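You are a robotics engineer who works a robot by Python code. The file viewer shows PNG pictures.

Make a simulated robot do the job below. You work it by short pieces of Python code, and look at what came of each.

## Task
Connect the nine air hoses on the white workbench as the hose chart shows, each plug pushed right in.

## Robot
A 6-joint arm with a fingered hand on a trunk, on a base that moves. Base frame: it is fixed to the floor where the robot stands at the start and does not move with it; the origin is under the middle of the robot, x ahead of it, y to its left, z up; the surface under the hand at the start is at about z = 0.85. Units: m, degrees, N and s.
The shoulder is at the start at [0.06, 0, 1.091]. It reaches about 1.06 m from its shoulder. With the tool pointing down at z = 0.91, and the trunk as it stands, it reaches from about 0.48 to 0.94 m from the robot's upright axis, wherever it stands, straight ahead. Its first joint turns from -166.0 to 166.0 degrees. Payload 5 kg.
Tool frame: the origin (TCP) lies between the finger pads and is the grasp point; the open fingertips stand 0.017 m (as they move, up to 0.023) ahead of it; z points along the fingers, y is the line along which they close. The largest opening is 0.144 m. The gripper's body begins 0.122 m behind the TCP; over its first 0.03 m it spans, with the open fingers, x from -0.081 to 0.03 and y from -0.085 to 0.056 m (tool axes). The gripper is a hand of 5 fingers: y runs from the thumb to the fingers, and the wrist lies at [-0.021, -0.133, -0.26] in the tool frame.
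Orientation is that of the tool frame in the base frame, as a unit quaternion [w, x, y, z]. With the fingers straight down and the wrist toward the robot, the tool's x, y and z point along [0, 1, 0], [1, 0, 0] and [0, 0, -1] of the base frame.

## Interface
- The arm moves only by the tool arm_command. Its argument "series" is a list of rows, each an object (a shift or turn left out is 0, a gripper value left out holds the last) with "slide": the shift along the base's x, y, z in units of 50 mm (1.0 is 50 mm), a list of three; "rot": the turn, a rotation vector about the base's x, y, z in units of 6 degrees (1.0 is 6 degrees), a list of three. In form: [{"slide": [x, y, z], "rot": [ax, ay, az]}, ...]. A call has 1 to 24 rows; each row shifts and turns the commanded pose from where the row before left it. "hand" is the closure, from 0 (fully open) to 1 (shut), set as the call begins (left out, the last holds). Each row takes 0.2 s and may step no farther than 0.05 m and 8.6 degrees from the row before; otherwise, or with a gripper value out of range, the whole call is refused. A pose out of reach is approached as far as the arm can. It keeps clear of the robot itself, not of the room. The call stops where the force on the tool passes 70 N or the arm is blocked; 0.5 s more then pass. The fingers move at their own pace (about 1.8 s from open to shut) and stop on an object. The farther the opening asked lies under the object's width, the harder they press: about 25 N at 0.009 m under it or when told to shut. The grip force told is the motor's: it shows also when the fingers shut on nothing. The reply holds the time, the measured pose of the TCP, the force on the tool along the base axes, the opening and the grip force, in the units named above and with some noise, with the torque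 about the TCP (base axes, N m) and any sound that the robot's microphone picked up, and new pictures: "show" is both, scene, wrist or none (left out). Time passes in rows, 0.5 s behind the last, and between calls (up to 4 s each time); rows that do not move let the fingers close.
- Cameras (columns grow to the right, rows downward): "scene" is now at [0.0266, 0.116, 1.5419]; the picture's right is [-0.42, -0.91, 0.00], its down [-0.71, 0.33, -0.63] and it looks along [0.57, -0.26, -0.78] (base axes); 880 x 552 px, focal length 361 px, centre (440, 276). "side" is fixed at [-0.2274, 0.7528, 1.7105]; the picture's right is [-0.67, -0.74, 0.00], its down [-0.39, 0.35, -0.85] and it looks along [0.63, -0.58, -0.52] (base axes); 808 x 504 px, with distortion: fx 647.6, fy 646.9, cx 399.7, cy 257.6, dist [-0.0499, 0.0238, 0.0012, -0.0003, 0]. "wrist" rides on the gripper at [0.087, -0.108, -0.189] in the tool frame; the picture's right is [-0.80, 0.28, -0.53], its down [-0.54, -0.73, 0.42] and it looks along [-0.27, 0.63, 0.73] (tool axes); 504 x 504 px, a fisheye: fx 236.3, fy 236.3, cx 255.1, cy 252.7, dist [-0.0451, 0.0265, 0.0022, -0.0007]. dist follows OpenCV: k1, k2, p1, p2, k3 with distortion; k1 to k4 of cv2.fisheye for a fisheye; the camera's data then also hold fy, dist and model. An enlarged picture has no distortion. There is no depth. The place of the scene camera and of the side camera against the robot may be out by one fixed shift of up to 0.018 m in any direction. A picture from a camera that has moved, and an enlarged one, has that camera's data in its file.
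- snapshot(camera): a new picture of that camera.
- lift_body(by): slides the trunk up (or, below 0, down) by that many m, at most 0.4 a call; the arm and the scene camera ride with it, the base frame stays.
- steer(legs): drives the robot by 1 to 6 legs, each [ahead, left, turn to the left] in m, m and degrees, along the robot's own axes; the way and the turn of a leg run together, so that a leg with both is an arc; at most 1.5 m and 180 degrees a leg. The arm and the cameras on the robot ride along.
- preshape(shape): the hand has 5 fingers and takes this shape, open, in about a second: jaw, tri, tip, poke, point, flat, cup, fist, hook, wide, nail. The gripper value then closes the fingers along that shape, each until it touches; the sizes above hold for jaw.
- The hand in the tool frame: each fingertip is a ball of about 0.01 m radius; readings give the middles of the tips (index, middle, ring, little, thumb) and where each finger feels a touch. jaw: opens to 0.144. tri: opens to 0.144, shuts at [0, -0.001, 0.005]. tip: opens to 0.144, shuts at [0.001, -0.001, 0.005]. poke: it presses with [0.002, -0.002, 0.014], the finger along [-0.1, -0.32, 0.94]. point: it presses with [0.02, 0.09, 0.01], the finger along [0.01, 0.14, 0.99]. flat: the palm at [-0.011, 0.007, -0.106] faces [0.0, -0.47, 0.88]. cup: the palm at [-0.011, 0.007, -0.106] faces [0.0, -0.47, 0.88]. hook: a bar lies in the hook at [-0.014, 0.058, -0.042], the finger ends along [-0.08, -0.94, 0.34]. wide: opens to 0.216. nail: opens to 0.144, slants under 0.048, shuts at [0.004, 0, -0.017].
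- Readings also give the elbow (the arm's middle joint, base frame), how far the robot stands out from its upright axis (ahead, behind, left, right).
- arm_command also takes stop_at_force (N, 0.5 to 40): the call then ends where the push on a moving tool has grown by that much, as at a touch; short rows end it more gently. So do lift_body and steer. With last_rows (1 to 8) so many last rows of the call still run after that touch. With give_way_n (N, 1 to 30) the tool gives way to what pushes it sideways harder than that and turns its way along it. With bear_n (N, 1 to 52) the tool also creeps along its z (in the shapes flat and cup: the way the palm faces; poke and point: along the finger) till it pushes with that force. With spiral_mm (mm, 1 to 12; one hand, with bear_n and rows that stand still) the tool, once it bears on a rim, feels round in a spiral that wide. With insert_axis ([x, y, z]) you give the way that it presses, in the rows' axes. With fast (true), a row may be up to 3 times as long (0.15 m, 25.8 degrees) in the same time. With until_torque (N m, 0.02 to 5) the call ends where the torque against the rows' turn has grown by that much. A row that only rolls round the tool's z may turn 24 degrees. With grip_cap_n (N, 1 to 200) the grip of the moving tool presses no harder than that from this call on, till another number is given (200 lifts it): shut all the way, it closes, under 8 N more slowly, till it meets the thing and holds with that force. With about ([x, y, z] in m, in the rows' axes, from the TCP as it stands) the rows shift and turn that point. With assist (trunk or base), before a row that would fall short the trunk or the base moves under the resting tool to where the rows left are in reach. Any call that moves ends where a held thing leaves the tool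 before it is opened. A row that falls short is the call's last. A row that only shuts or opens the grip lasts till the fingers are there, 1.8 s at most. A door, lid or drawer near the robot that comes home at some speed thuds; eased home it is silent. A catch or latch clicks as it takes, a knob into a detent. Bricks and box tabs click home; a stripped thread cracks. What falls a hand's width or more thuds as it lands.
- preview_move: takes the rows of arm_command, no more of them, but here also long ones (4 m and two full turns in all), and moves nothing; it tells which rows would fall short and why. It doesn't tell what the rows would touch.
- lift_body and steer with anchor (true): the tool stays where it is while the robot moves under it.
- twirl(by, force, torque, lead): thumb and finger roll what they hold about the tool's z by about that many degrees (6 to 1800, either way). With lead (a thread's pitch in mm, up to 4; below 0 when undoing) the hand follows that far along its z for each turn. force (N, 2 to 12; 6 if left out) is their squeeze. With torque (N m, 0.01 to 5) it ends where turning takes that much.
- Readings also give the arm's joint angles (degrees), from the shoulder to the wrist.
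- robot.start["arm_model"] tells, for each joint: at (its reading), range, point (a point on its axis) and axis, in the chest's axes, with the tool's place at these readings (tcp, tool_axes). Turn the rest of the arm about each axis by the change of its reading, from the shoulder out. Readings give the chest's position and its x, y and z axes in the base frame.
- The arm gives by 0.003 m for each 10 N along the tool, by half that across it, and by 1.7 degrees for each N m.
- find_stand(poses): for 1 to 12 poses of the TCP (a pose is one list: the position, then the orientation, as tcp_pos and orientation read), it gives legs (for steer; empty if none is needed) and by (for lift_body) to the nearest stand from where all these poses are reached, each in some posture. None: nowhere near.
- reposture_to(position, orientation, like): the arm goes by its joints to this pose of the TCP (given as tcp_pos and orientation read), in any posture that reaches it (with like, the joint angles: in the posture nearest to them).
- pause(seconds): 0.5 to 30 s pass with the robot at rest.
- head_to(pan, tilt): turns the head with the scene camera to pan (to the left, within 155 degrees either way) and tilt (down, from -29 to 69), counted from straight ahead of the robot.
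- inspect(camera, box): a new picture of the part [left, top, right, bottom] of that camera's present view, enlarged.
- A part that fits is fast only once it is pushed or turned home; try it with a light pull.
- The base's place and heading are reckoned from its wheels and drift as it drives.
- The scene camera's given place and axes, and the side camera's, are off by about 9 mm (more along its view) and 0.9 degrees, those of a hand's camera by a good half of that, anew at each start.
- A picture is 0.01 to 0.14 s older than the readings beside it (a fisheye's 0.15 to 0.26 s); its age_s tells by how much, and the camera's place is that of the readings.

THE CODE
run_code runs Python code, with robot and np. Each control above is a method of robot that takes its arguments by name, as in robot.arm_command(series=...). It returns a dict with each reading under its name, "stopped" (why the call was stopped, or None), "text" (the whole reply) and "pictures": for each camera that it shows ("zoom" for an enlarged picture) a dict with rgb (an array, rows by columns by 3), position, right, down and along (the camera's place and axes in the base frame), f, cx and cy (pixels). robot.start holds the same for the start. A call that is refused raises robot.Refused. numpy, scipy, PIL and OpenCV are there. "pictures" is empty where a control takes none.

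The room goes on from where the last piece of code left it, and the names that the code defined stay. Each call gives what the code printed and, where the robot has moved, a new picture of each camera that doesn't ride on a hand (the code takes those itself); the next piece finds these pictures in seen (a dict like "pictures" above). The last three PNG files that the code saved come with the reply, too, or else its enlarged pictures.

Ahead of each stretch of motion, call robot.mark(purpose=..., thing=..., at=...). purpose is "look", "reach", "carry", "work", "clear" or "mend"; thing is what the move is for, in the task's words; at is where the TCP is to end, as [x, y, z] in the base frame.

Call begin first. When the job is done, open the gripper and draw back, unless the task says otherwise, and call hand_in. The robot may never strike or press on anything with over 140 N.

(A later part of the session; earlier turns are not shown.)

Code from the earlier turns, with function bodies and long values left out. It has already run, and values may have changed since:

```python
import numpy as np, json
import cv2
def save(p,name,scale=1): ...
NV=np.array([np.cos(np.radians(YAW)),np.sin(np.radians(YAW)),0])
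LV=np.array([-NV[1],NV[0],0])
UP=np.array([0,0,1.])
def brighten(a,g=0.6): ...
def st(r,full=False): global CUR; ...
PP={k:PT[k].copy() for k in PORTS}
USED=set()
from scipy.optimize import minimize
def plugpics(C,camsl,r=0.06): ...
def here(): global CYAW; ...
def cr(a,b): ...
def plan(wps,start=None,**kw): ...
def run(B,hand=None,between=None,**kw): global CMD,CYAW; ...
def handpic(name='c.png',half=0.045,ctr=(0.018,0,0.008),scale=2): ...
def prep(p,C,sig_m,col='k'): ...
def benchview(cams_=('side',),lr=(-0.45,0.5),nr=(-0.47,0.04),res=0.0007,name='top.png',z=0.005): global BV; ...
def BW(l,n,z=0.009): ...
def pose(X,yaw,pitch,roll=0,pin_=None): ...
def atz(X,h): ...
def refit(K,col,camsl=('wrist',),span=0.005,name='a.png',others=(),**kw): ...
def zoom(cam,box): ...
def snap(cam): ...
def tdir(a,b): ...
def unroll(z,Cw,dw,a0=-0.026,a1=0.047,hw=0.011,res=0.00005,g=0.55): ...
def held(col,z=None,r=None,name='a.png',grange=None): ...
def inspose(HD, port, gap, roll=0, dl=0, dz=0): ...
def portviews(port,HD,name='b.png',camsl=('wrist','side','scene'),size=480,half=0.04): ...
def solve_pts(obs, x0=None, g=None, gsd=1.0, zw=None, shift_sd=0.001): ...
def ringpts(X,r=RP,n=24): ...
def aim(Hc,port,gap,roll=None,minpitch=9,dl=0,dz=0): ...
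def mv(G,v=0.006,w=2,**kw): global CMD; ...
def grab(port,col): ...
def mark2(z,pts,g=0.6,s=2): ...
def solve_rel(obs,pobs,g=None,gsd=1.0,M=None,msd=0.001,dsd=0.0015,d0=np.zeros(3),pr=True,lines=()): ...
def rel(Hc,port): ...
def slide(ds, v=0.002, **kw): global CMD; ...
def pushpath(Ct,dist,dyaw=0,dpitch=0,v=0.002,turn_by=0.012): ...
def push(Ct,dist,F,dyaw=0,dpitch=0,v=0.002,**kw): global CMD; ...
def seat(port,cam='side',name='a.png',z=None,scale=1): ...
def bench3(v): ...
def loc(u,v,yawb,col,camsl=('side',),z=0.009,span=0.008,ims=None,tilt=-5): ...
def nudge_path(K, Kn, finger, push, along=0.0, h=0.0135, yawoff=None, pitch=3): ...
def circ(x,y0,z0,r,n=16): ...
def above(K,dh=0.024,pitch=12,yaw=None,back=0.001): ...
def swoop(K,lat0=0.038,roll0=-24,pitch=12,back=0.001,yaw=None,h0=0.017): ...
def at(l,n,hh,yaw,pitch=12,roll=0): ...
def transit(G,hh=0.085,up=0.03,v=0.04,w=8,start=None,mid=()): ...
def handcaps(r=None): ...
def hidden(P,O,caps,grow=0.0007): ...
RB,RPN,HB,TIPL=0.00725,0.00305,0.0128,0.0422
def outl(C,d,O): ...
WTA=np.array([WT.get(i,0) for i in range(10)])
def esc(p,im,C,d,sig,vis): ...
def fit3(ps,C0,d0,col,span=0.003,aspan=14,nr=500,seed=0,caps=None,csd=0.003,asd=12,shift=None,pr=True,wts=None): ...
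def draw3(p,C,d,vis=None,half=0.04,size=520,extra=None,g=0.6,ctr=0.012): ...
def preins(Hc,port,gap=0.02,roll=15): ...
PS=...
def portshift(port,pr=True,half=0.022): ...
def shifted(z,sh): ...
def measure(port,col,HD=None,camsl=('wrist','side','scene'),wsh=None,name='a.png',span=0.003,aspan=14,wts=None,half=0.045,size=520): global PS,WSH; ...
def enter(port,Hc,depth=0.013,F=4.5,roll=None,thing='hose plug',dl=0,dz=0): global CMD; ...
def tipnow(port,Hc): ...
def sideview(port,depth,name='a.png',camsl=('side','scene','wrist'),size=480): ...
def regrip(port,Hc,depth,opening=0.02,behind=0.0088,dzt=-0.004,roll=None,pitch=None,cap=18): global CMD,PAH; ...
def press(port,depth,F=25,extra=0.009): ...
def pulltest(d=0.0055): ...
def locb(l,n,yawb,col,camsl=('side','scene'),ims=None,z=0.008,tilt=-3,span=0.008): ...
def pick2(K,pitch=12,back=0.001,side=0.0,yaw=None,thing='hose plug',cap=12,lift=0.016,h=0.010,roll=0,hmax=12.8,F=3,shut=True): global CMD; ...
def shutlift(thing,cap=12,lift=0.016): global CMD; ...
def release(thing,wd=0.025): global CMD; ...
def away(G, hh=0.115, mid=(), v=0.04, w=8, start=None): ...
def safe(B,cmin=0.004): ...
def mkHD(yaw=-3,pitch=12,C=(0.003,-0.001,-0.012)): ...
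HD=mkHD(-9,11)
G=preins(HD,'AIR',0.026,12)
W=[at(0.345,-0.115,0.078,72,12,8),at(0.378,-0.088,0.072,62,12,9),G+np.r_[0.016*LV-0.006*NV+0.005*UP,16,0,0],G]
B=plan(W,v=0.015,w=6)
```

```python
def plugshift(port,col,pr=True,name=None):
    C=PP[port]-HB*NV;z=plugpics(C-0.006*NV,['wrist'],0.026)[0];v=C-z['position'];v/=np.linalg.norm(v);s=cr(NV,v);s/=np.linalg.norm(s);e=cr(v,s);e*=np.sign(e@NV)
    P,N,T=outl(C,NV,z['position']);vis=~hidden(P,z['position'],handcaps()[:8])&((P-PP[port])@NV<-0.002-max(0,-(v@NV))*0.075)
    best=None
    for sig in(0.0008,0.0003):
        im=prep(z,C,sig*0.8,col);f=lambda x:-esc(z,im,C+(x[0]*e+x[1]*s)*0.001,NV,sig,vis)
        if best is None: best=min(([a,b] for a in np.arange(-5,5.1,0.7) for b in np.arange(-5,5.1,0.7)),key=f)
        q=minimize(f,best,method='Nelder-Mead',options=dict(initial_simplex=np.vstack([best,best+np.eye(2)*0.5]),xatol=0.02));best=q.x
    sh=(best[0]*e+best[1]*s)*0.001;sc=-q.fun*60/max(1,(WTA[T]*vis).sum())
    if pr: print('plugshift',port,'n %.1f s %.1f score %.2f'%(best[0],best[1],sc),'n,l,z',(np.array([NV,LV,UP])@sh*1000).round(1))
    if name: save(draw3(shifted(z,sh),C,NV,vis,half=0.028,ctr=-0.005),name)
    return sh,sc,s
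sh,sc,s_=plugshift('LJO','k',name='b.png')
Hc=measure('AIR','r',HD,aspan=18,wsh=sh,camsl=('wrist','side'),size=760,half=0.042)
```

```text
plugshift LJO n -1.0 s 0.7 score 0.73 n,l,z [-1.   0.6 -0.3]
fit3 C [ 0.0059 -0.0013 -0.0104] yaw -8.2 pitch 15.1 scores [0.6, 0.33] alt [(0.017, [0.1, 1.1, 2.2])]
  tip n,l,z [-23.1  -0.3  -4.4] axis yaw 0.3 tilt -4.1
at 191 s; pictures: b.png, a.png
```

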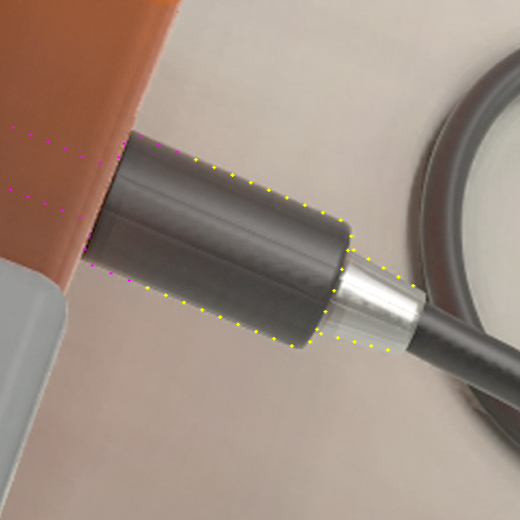

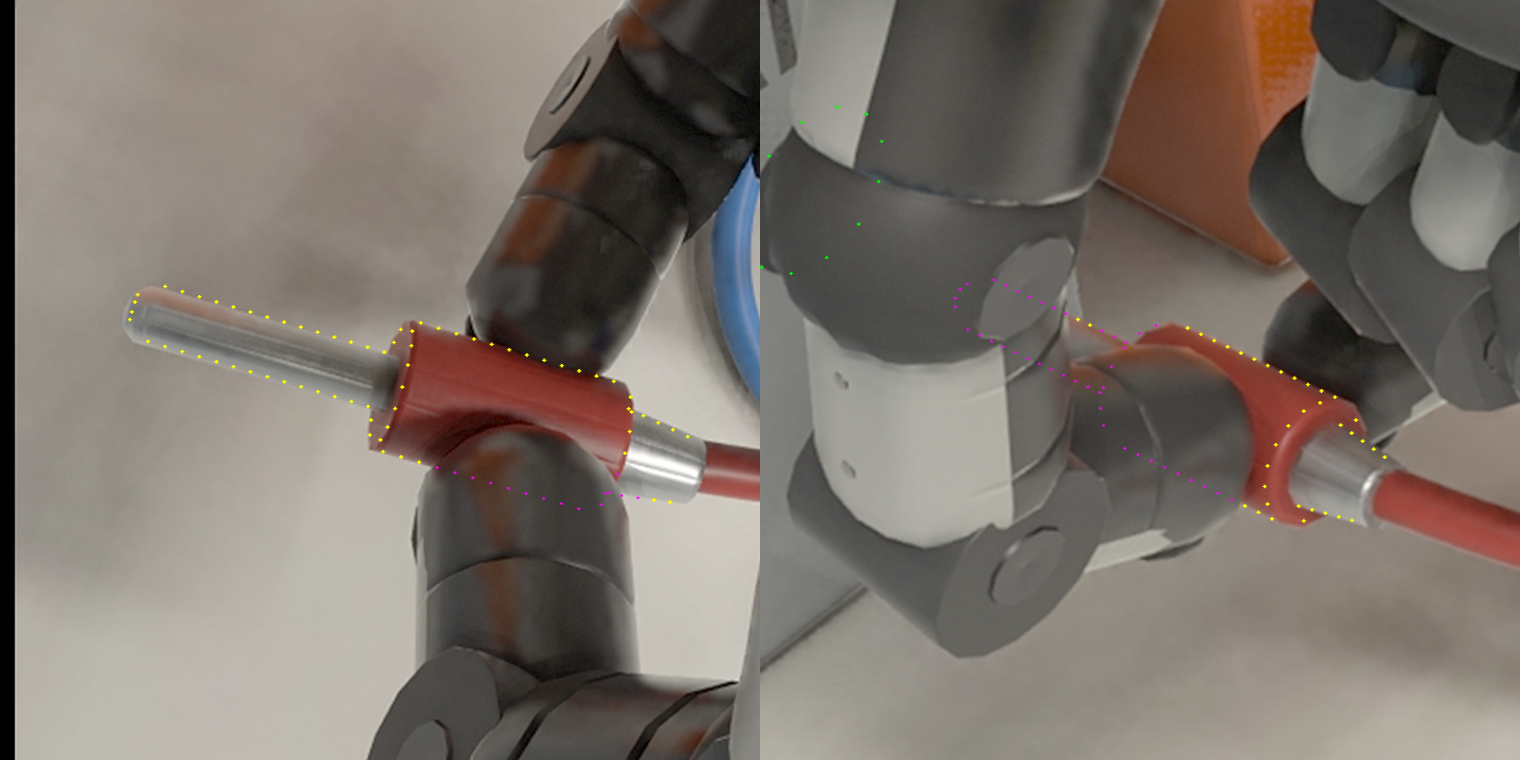

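```python
def unr(z,Hc,a0=-0.026,a1=0.047,hw=0.011,g=0.5):
    Cw,dw=Hc['Cw'],Hc['dw'];im=unroll(z,Cw,dw,a0=a0,a1=a1,hw=hw,g=g);vv=Cw-z['position'];vv/=np.linalg.norm(vv);ss=cr(dw,vv);ss/=np.linalg.norm(ss);nn=cr(dw,ss)
    P,N,T=outl(Cw,dw,z['position'])
    for X,t in zip(P,T):
        if t==9: continue
        u=X-z['position'];X=z['position']+u*((Cw-z['position'])@nn)/(u@nn);cv2.circle(im,(int((a1-(X-Cw)@dw)/0.00005*16),int(((X-Cw)@ss+hw)/0.00005*16)),26,(255,255,0),-1,cv2.LINE_AA,4)
    return im
zs=plugpics(Hc['Cw']+0.005*Hc['dw'],['side'],0.028)[0]
save(np.vstack([unr(zs,Hc),unr(PS[0],Hc)]),'a.png')
```

```text
at 191 s; pictures: a.png
```

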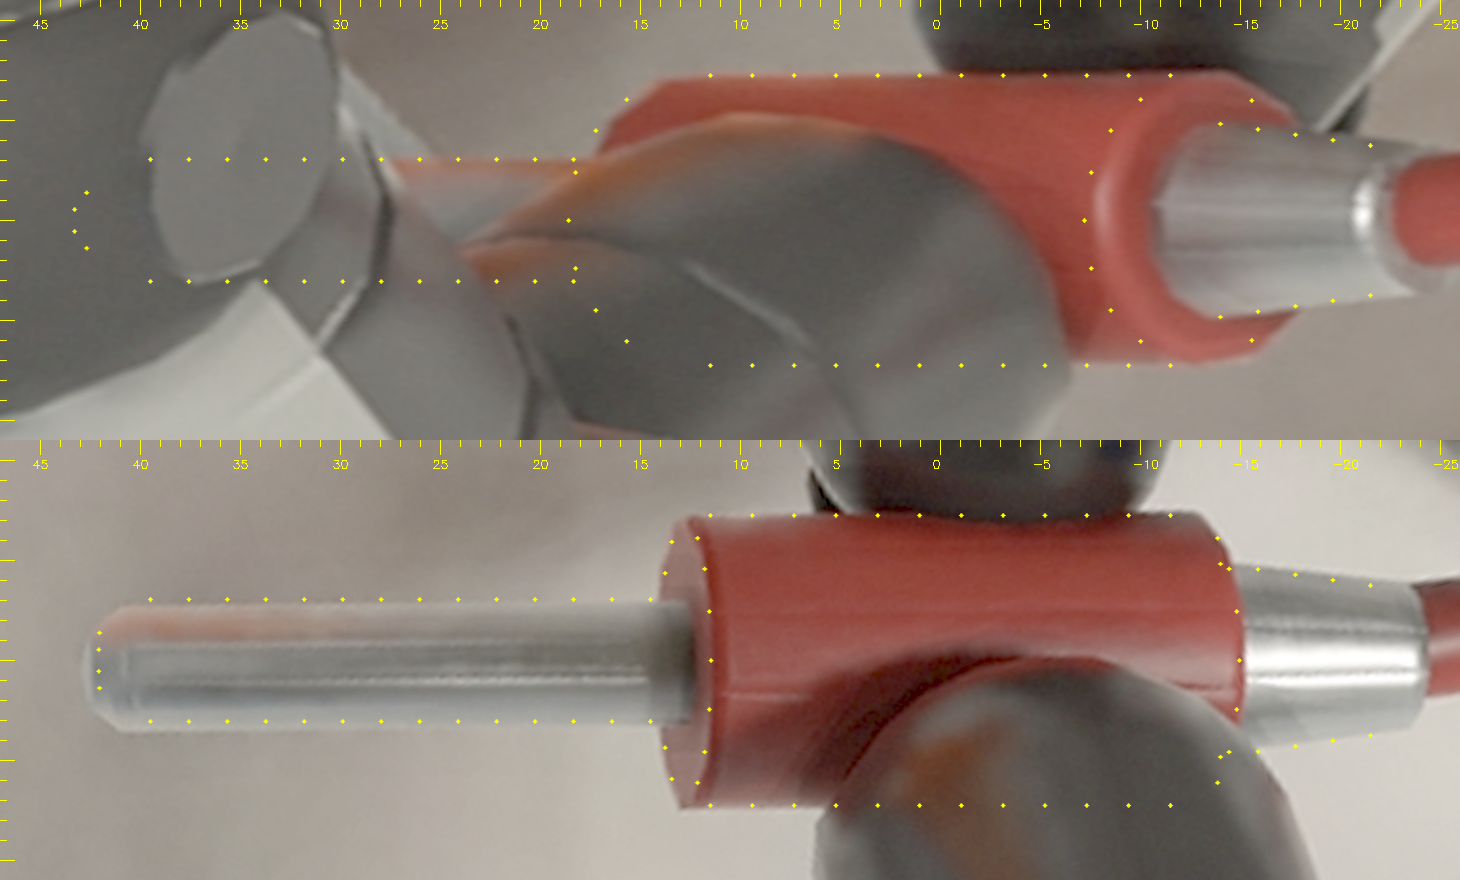

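```python
def insert(port,Hc,thing,roll=None,dl=0,dz=0,depth=0.016,opening=0.02,rg={}):
    e=enter(port,Hc,depth=depth,F=6.5,roll=roll,thing=thing,dl=dl,dz=dz)
    if e is None: return None
    dep=e[0]/1000
    if dep<0.0095: print('NOT IN');sideview(port,dep);return None
    regrip(port,Hc,dep,opening=opening,**rg)
    sideview(port,dep,name='b.png')
    return dep
def finish(port,dep,name='a.png'):
    sn=press(port,dep);print('snap',sn)
    if sn:
        f=pulltest(0.0035);print('pull %.1f'%f);USED.add(port)
    sideview(port,0.0294,name=name);return sn
dep=insert('AIR',Hc,'red hose plug',dl=-0.0003)
```

```text
t 193.9 p [0.6201, 0.3837, 0.8979] F [-2.5, -2.1, -1.0] T [0.02, -0.07, 0.01] w 0.0068 g 11.9 q [-44.0, 36.9, 0.0, 63.1, -61.0, 107.4, 103.6] stop None {'touch': [[0.0031, 0.0069, -0.0142], None, None, None, [0.0028, -0.009, -0.0151]]}
  >> ['touch: [[0.0031, 0.0069, -0.0142], -, -, -, [0.0028, -0.009, -0.0151]]']
  err mm [0.2 1.3 0.7] deg [-0.15 -0.    0.18]
  tip n,l,z [16.5  0.7  0.7] F n,l,z [-2.9 -1.5 -1. ]
t 196.7 p [0.6014, 0.3791, 0.8924] F [-1.1, 0.3, 0.0] T [0.02, 0.0, 0.0] w 0.0213 g 0.1 q [-44.5, 31.4, 0.0, 72.4, -58.0, 98.6, 103.1] stop None {}
  err mm [-0.4  0.3 -1.4] deg [-0.03 -0.23 -0.22]
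t 198.2 p [0.6022, 0.379, 0.8916] F [-1.1, -0.9, 0.8] T [0.01, 0.0, -0.05] w 0.0048 g 7.8 q [-44.5, 31.5, 0.0, 72.4, -58.0, 98.7, 103.2] stop None {'touch': [[0.0074, 0.0035, -0.0165], None, None, None, [0.0061, -0.0059, -0.0174]]}
  tips [0.0048, 0.0113, -0.0159] [0.0032, -0.0139, -0.018] ['touch: [[0.0074, 0.0035, -0.0165], -, -, -, [0.0061, -0.0059, -0.0174]]']
at 198 s; pictures: scene, side, b.png
```

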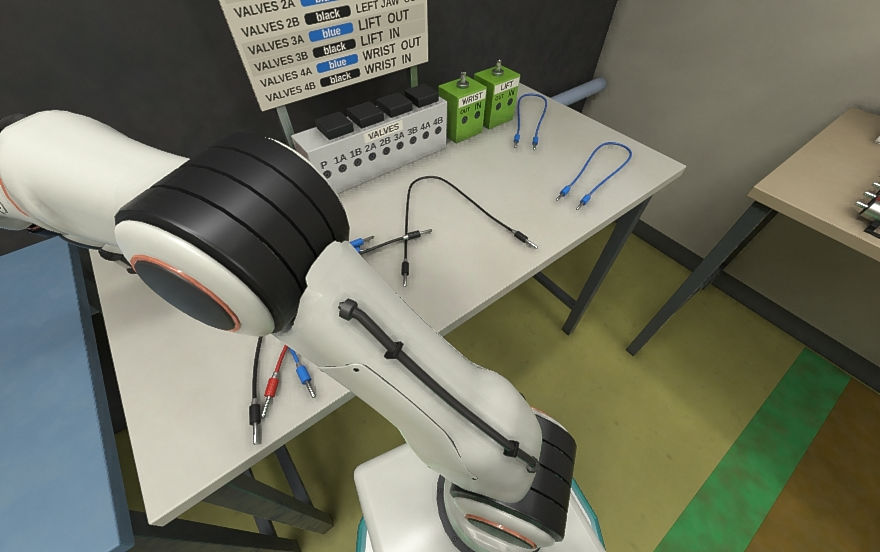

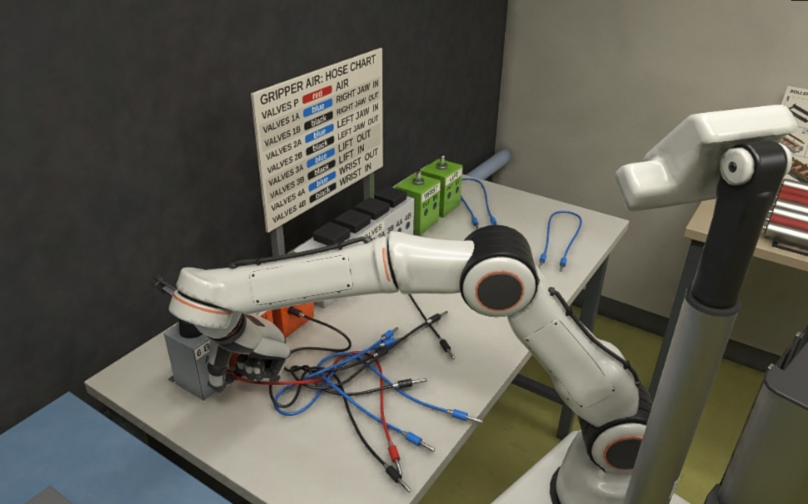

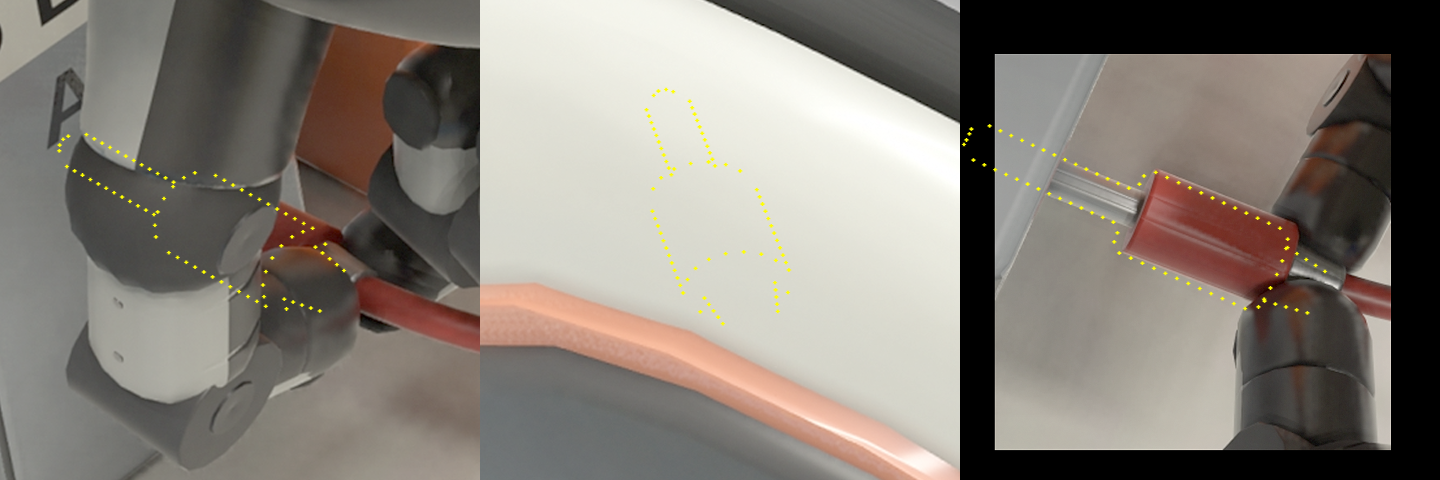

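```python
finish('AIR',dep-0.002)
```

```text
t 200.3 p [0.6197, 0.3842, 0.8919] F [-19.2, -5.3, 0.3] T [0.06, -0.28, -0.24] w 0.0037 g 17.9 q [-43.8, 34.8, 0.0, 67.4, -58.7, 100.6, 101.2] stop None {'touch': [[0.0086, 0.0062, -0.0152], None, None, None, [0.0041, -0.0045, -0.0175]], 'heard': 'snap'}
  >> ['touch: [[0.0086, 0.0062, -0.0152], -, -, -, [0.0041, -0.0045, -0.0175]]', 'heard: snap']
  err mm [-5.8 -0.3  0.3] deg [-0.56 -0.04  0.18]
  moved n,l,z [18.2  1.   0.3] F n,l,z [-19.9  -0.8   0.3]
  pinch n -28.6
snap True
t 201.4 p [0.6175, 0.383, 0.8916] F [-0.2, 1.9, 0.5] T [0.01, 0.0, -0.02] w 0.0036 g 17.7 q [-43.9, 34.1, 0.0, 68.4, -58.6, 100.0, 101.4] stop None {'touch': [[0.0069, 0.0038, -0.0147], None, None, None, [0.0039, -0.0048, -0.0174]]}
  >> ['touch: [[0.0069, 0.0038, -0.0147], -, -, -, [0.0039, -0.0048, -0.0174]]']
  err mm [ 5.5  0.6 -0.3] deg [ 0.43 -0.09 -0.16]
  moved n,l,z [-2.4 -0.7 -0.3] F n,l,z [0.2 1.9 0.5]
pull 0.2
at 202 s; pictures: scene, side, a.png
```

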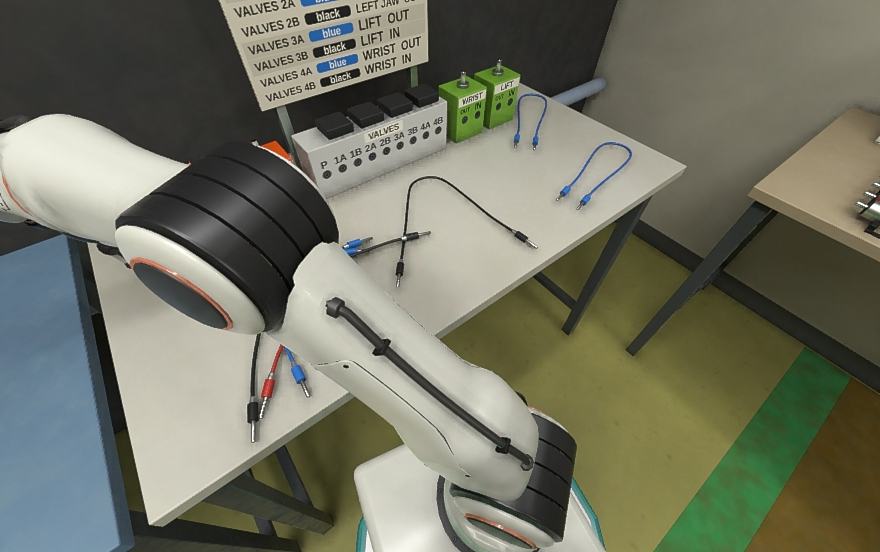

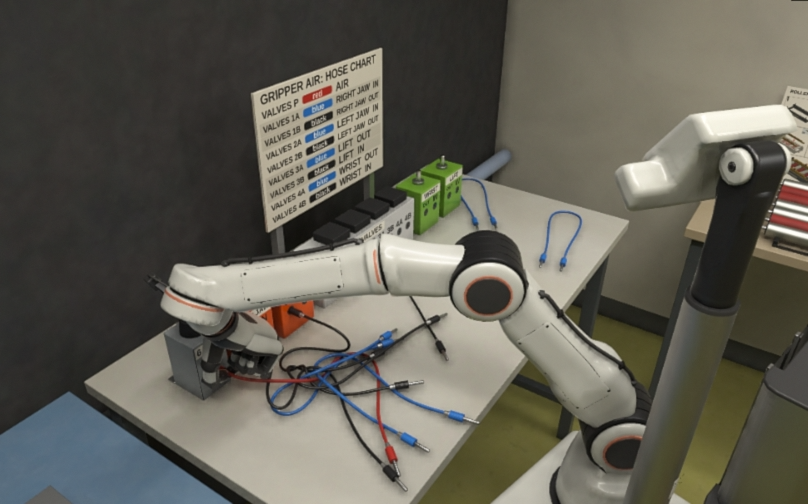

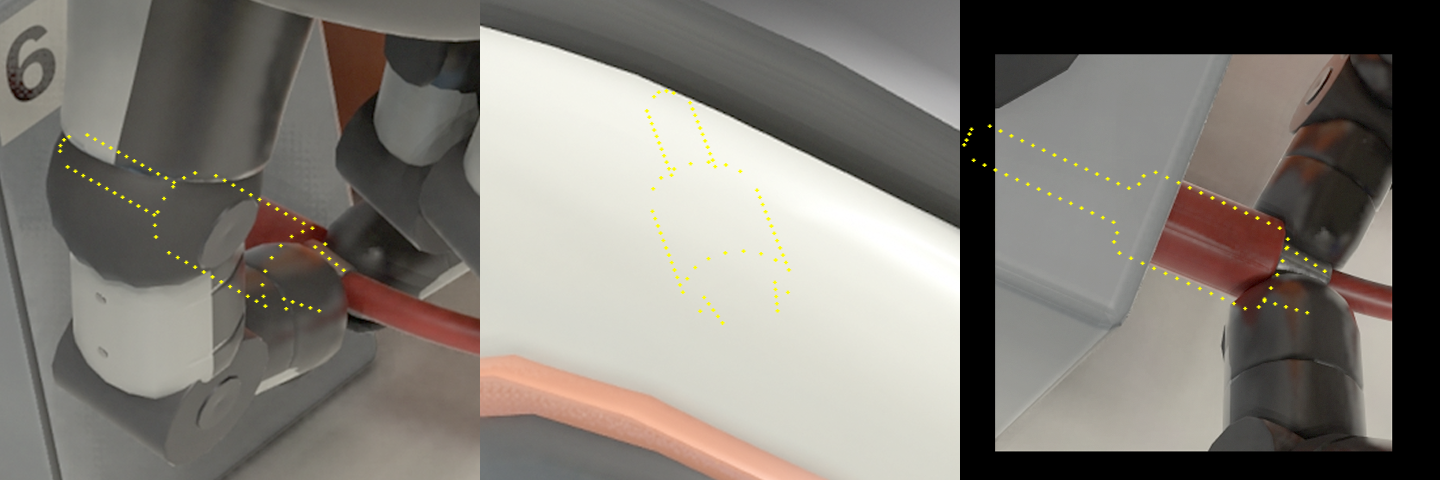

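```python
def pulltest(Fp=5):
    F0=NV@np.array(CUR['wrist_force']);r=slide([(-(Fp-F0)*0.0004,0,0)],v=0.003);return NV@np.array(r['wrist_force'])
def finish(port,dep,name='a.png',extra=0.008):
    sn=press(port,dep,extra=extra);print('snap',sn)
    if sn:
        f=pulltest();print('pull %.1f'%f);USED.add(port)
    sideview(port,0.0294,name=name,camsl=('side','wrist'));return sn
print(pulltest(6))
benchview(('side',),lr=(-0.15,0.42),nr=(-0.47,-0.02),res=0.00045)
```

```text
t 201.9 p [0.6171, 0.3827, 0.8919] F [3.3, 4.7, -0.3] T [-0.06, 0.03, -0.02] w 0.0031 g 18.0 q [-43.9, 33.9, 0.0, 68.6, -58.6, 100.0, 101.4] stop None {'touch': [[0.0057, 0.0041, -0.0167], None, None, None, [0.0048, -0.004, -0.0178]]}
  >> ['touch: [[0.0057, 0.0041, -0.0167], -, -, -, [0.0048, -0.004, -0.0178]]']
  err mm [1.8 0.2 0.3] deg [ 0.11  0.01 -0.01]
  moved n,l,z [-0.5 -0.2  0.3] F n,l,z [ 4.3  3.8 -0.3]
4.284720613040635
at 203 s; pictures: scene, side, top0.png
```

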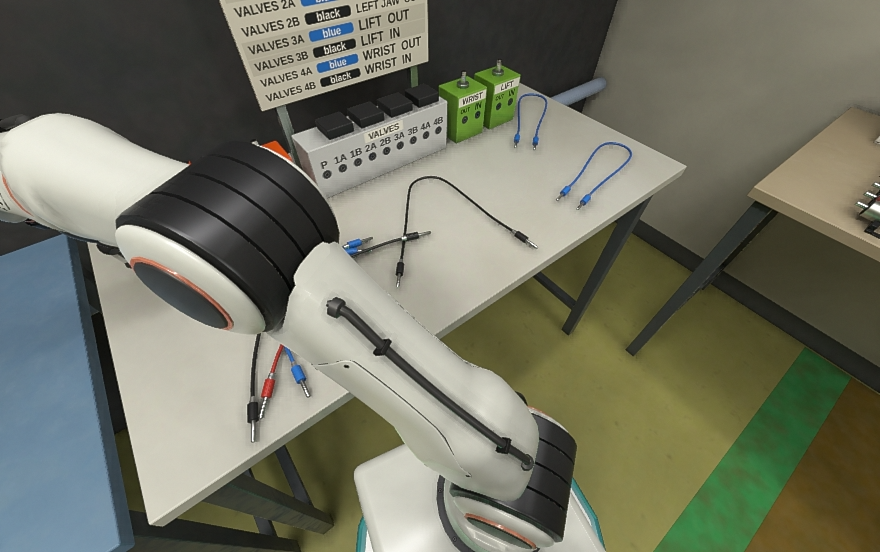

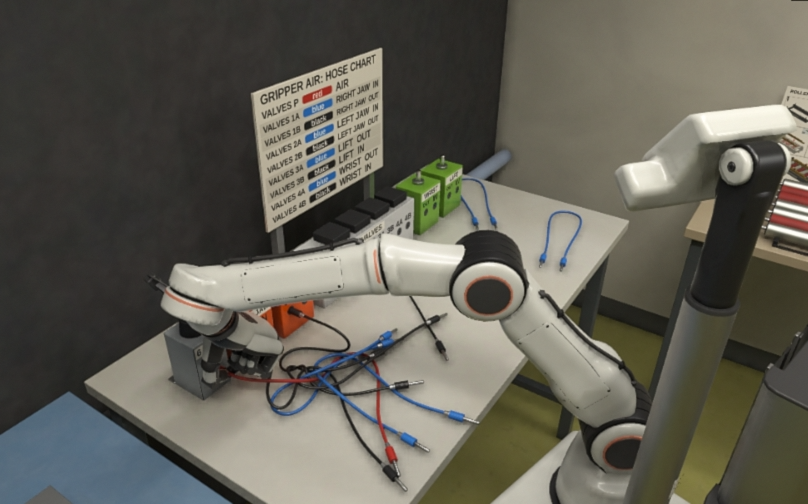

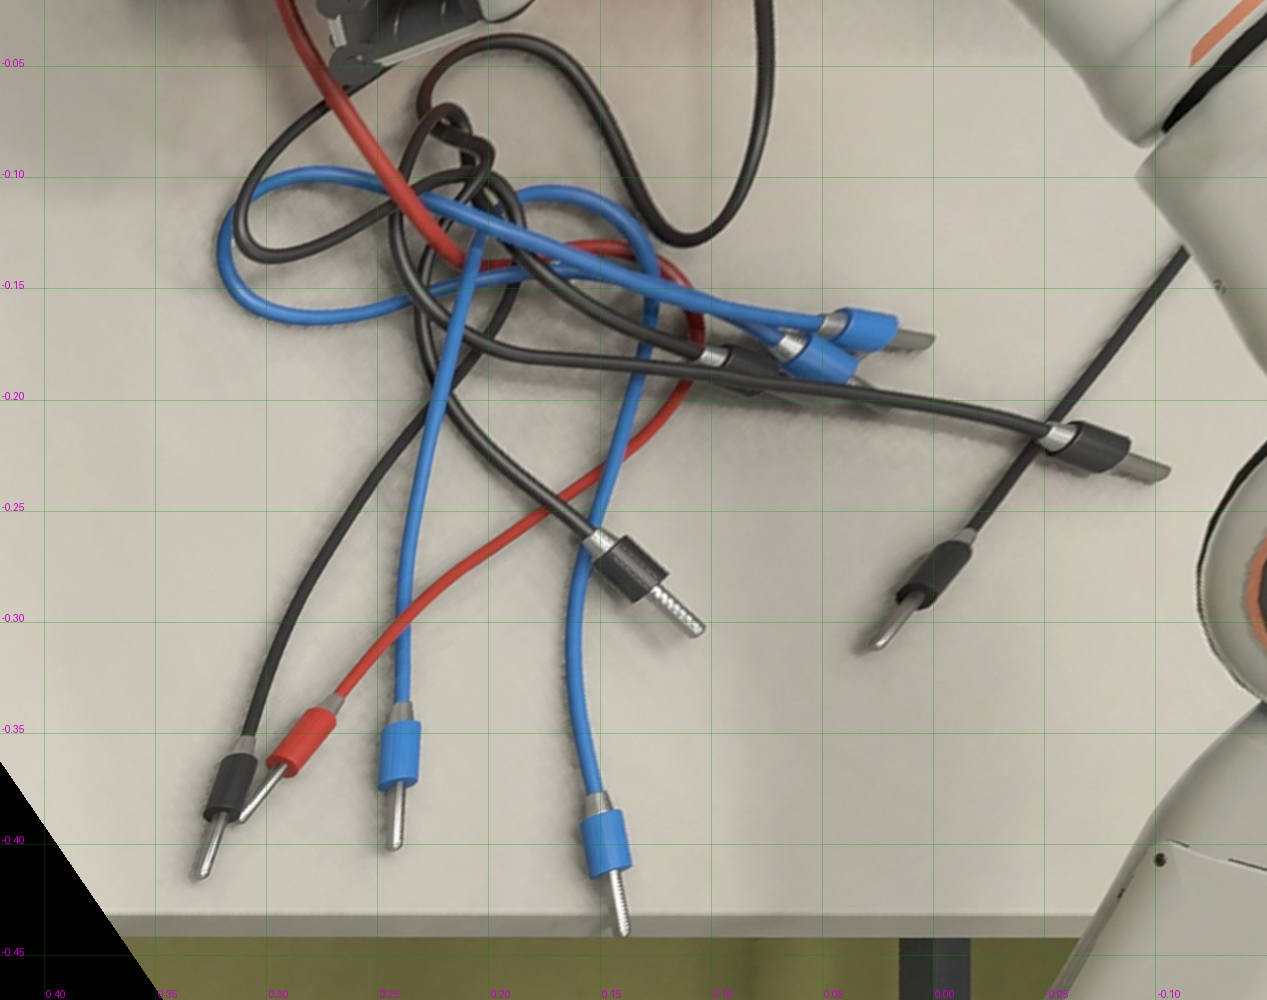

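```python
X=BW(0.19,-0.06,0.035)
zw,zs=plugpics(X,['wrist','side'],0.09)
def ruler(z,ls,n,s=2):
    im=np.ascontiguousarray(cv2.resize(brighten(z['rgb'],0.65),None,fx=s,fy=s,interpolation=cv2.INTER_CUBIC))
    return im
save(ruler(zw,0,0),'a.png');save(ruler(zs,0,0),'b.png')
save(snap('wrist'),'c.png',2)
```

```text
at 206 s; pictures: a.png, b.png, c.png
```

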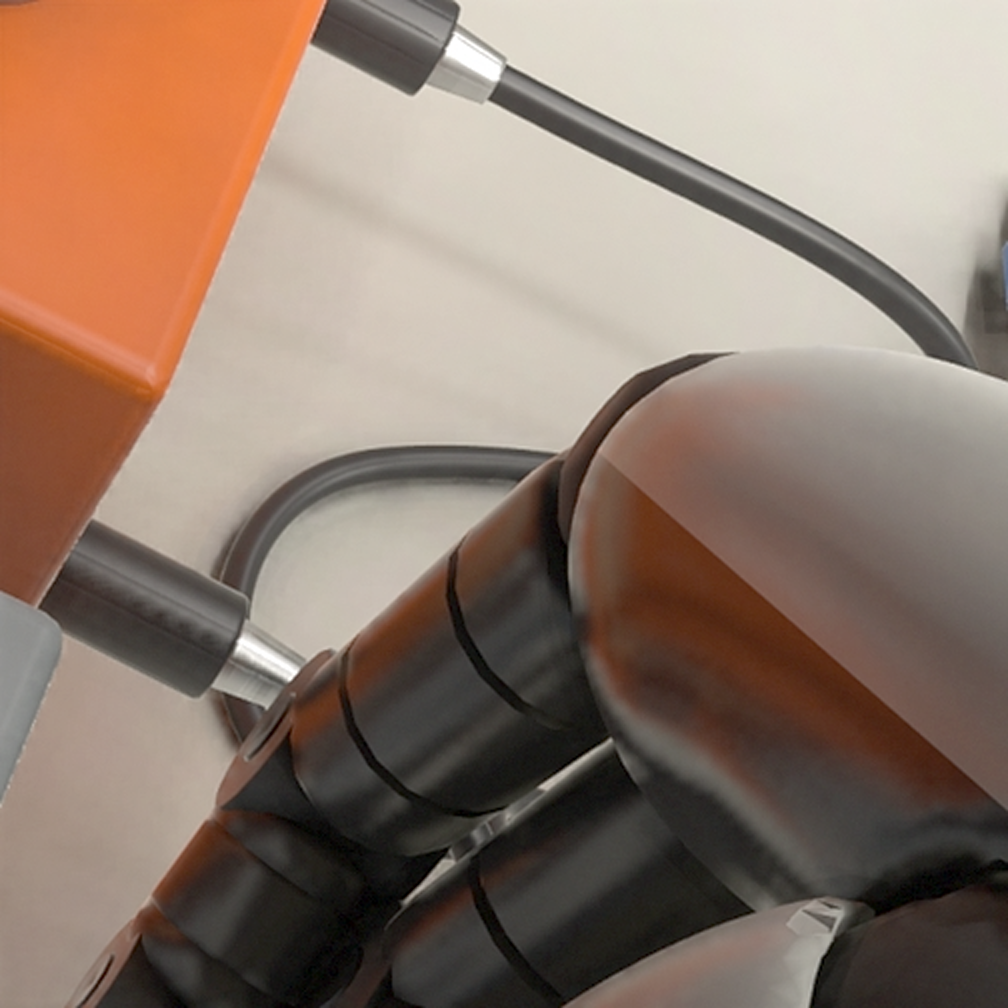

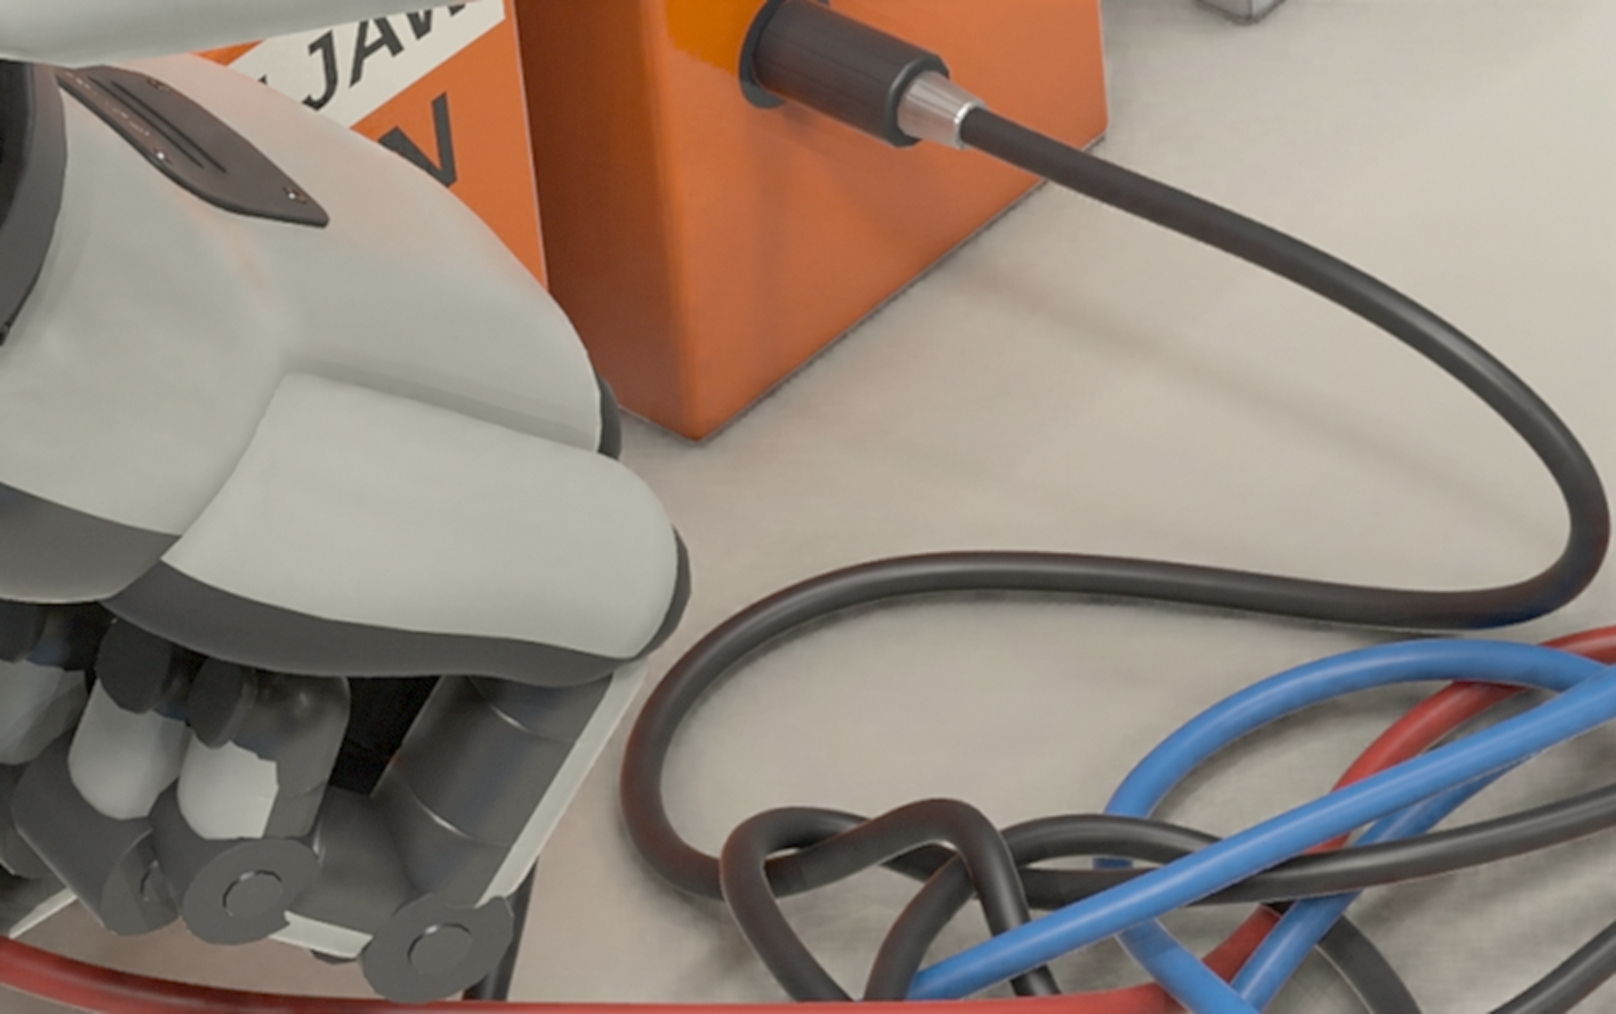

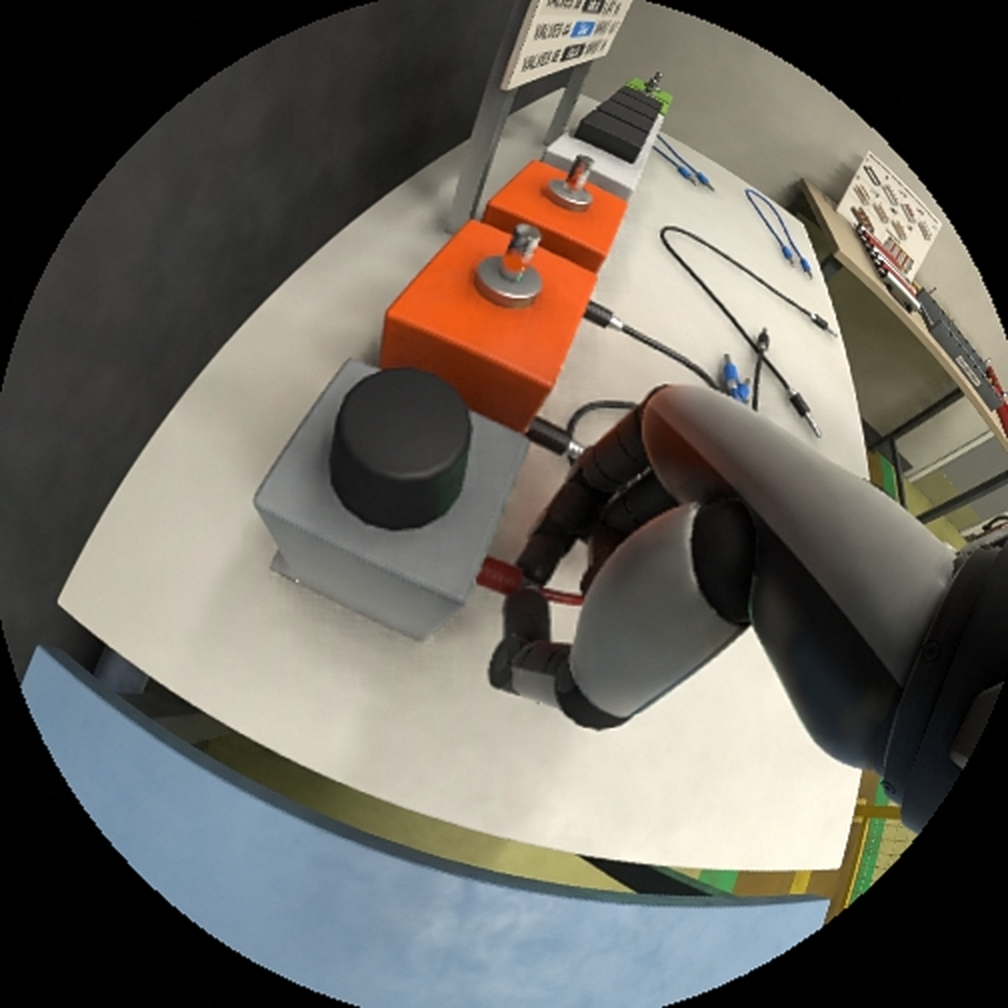

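```python
ims=[]
B1A=locb(0.240,-0.359,177,'b',camsl=('side',),ims=ims);RB_=locb(0.283,-0.354,142,'r',camsl=('side',),ims=ims,z=0.009,tilt=-8)
G=pose(atz(B1A[0],0.036),B1A[1]+22,12,0);print(G)
m=here()
B=away(G,mid=[at(0.31,-0.2,0.11,90,12,4)])
if safe(B):
    release('red hose plug in AIR')
    robot.mark(purpose='reach',thing='blue hose plug for LEFT JAW IN',at=(G[:3]-[0,0,0.026]).tolist())
    r=run(away(G,mid=[at(0.31,-0.2,0.11,90,12,4)]))
    B1A2=refit(B1A,'b',camsl=('wrist',),name='a.png')
    benchview(('wrist','side'),lr=(-0.1,0.42),nr=(-0.45,0.0),res=0.0005)
```

```text
loc [0.3182 0.2133 0.8587] yaw 189.7 tilt 0.4 score 0.70 bench [ 0.2428 -0.3617  0.008 ]
loc [0.3131 0.2583 0.8597] yaw 156.2 tilt -9.1 score 0.64 bench [ 0.2878 -0.3563  0.009 ]
[  0.3177   0.2142   0.8699 211.6754  12.       0.    ]
rows 27 end q [ -19.    0.    0.  120.    4.   98. -140.] err 0.0000 margins [118.  68.  22. 104.  62.  32.] j6min 42 maxstep 18.0 wrist n max -0.110
  clearance to boxes [('thTip', 21), ('thenar', 22), ('ixTip', 23)] to bench [('thIP', 26), ('thTip', 26)]
PREVIEW: every row is in reach
t 207.4 p [0.6175, 0.3825, 0.8919] F [-0.3, 0.8, 0.3] T [-0.01, 0.0, 0.02] w 0.0245 g 0.1 q [-43.8, 34.0, 0.0, 68.4, -58.6, 100.0, 101.3] stop None {}
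  tips [0.0031, 0.0241, -0.0153] [0.0023, -0.0248, -0.0176] []
t 211.3 p [0.4293, 0.2936, 0.9435] F [1.2, -0.7, -1.0] T [0.06, 0.0, 0.03] w 0.0259 g 0.2 q [-30.4, -16.1, 0.0, 124.5, 0.3, 43.4, -8.6] stop None {}
t 214.3 p [0.3163, 0.2135, 0.8711] F [-1.6, -0.8, 0.3] T [0.02, -0.02, -0.01] w 0.0259 g 0.0 q [-19.9, 0.4, 0.0, 120.1, 3.9, 97.9, -139.4] stop None {}
  err mm [-1.4 -0.7  1.2] deg [0.11 0.35 0.19]
refit [0.3193 0.2098 0.8587] 188.7 -2.3 score 0.49 moved mm [ 1.1 -3.5  0. ] bench [ 0.2391 -0.3614  0.008 ]
at 214 s; pictures: scene, side, a.png, top0.png, top1.png
```

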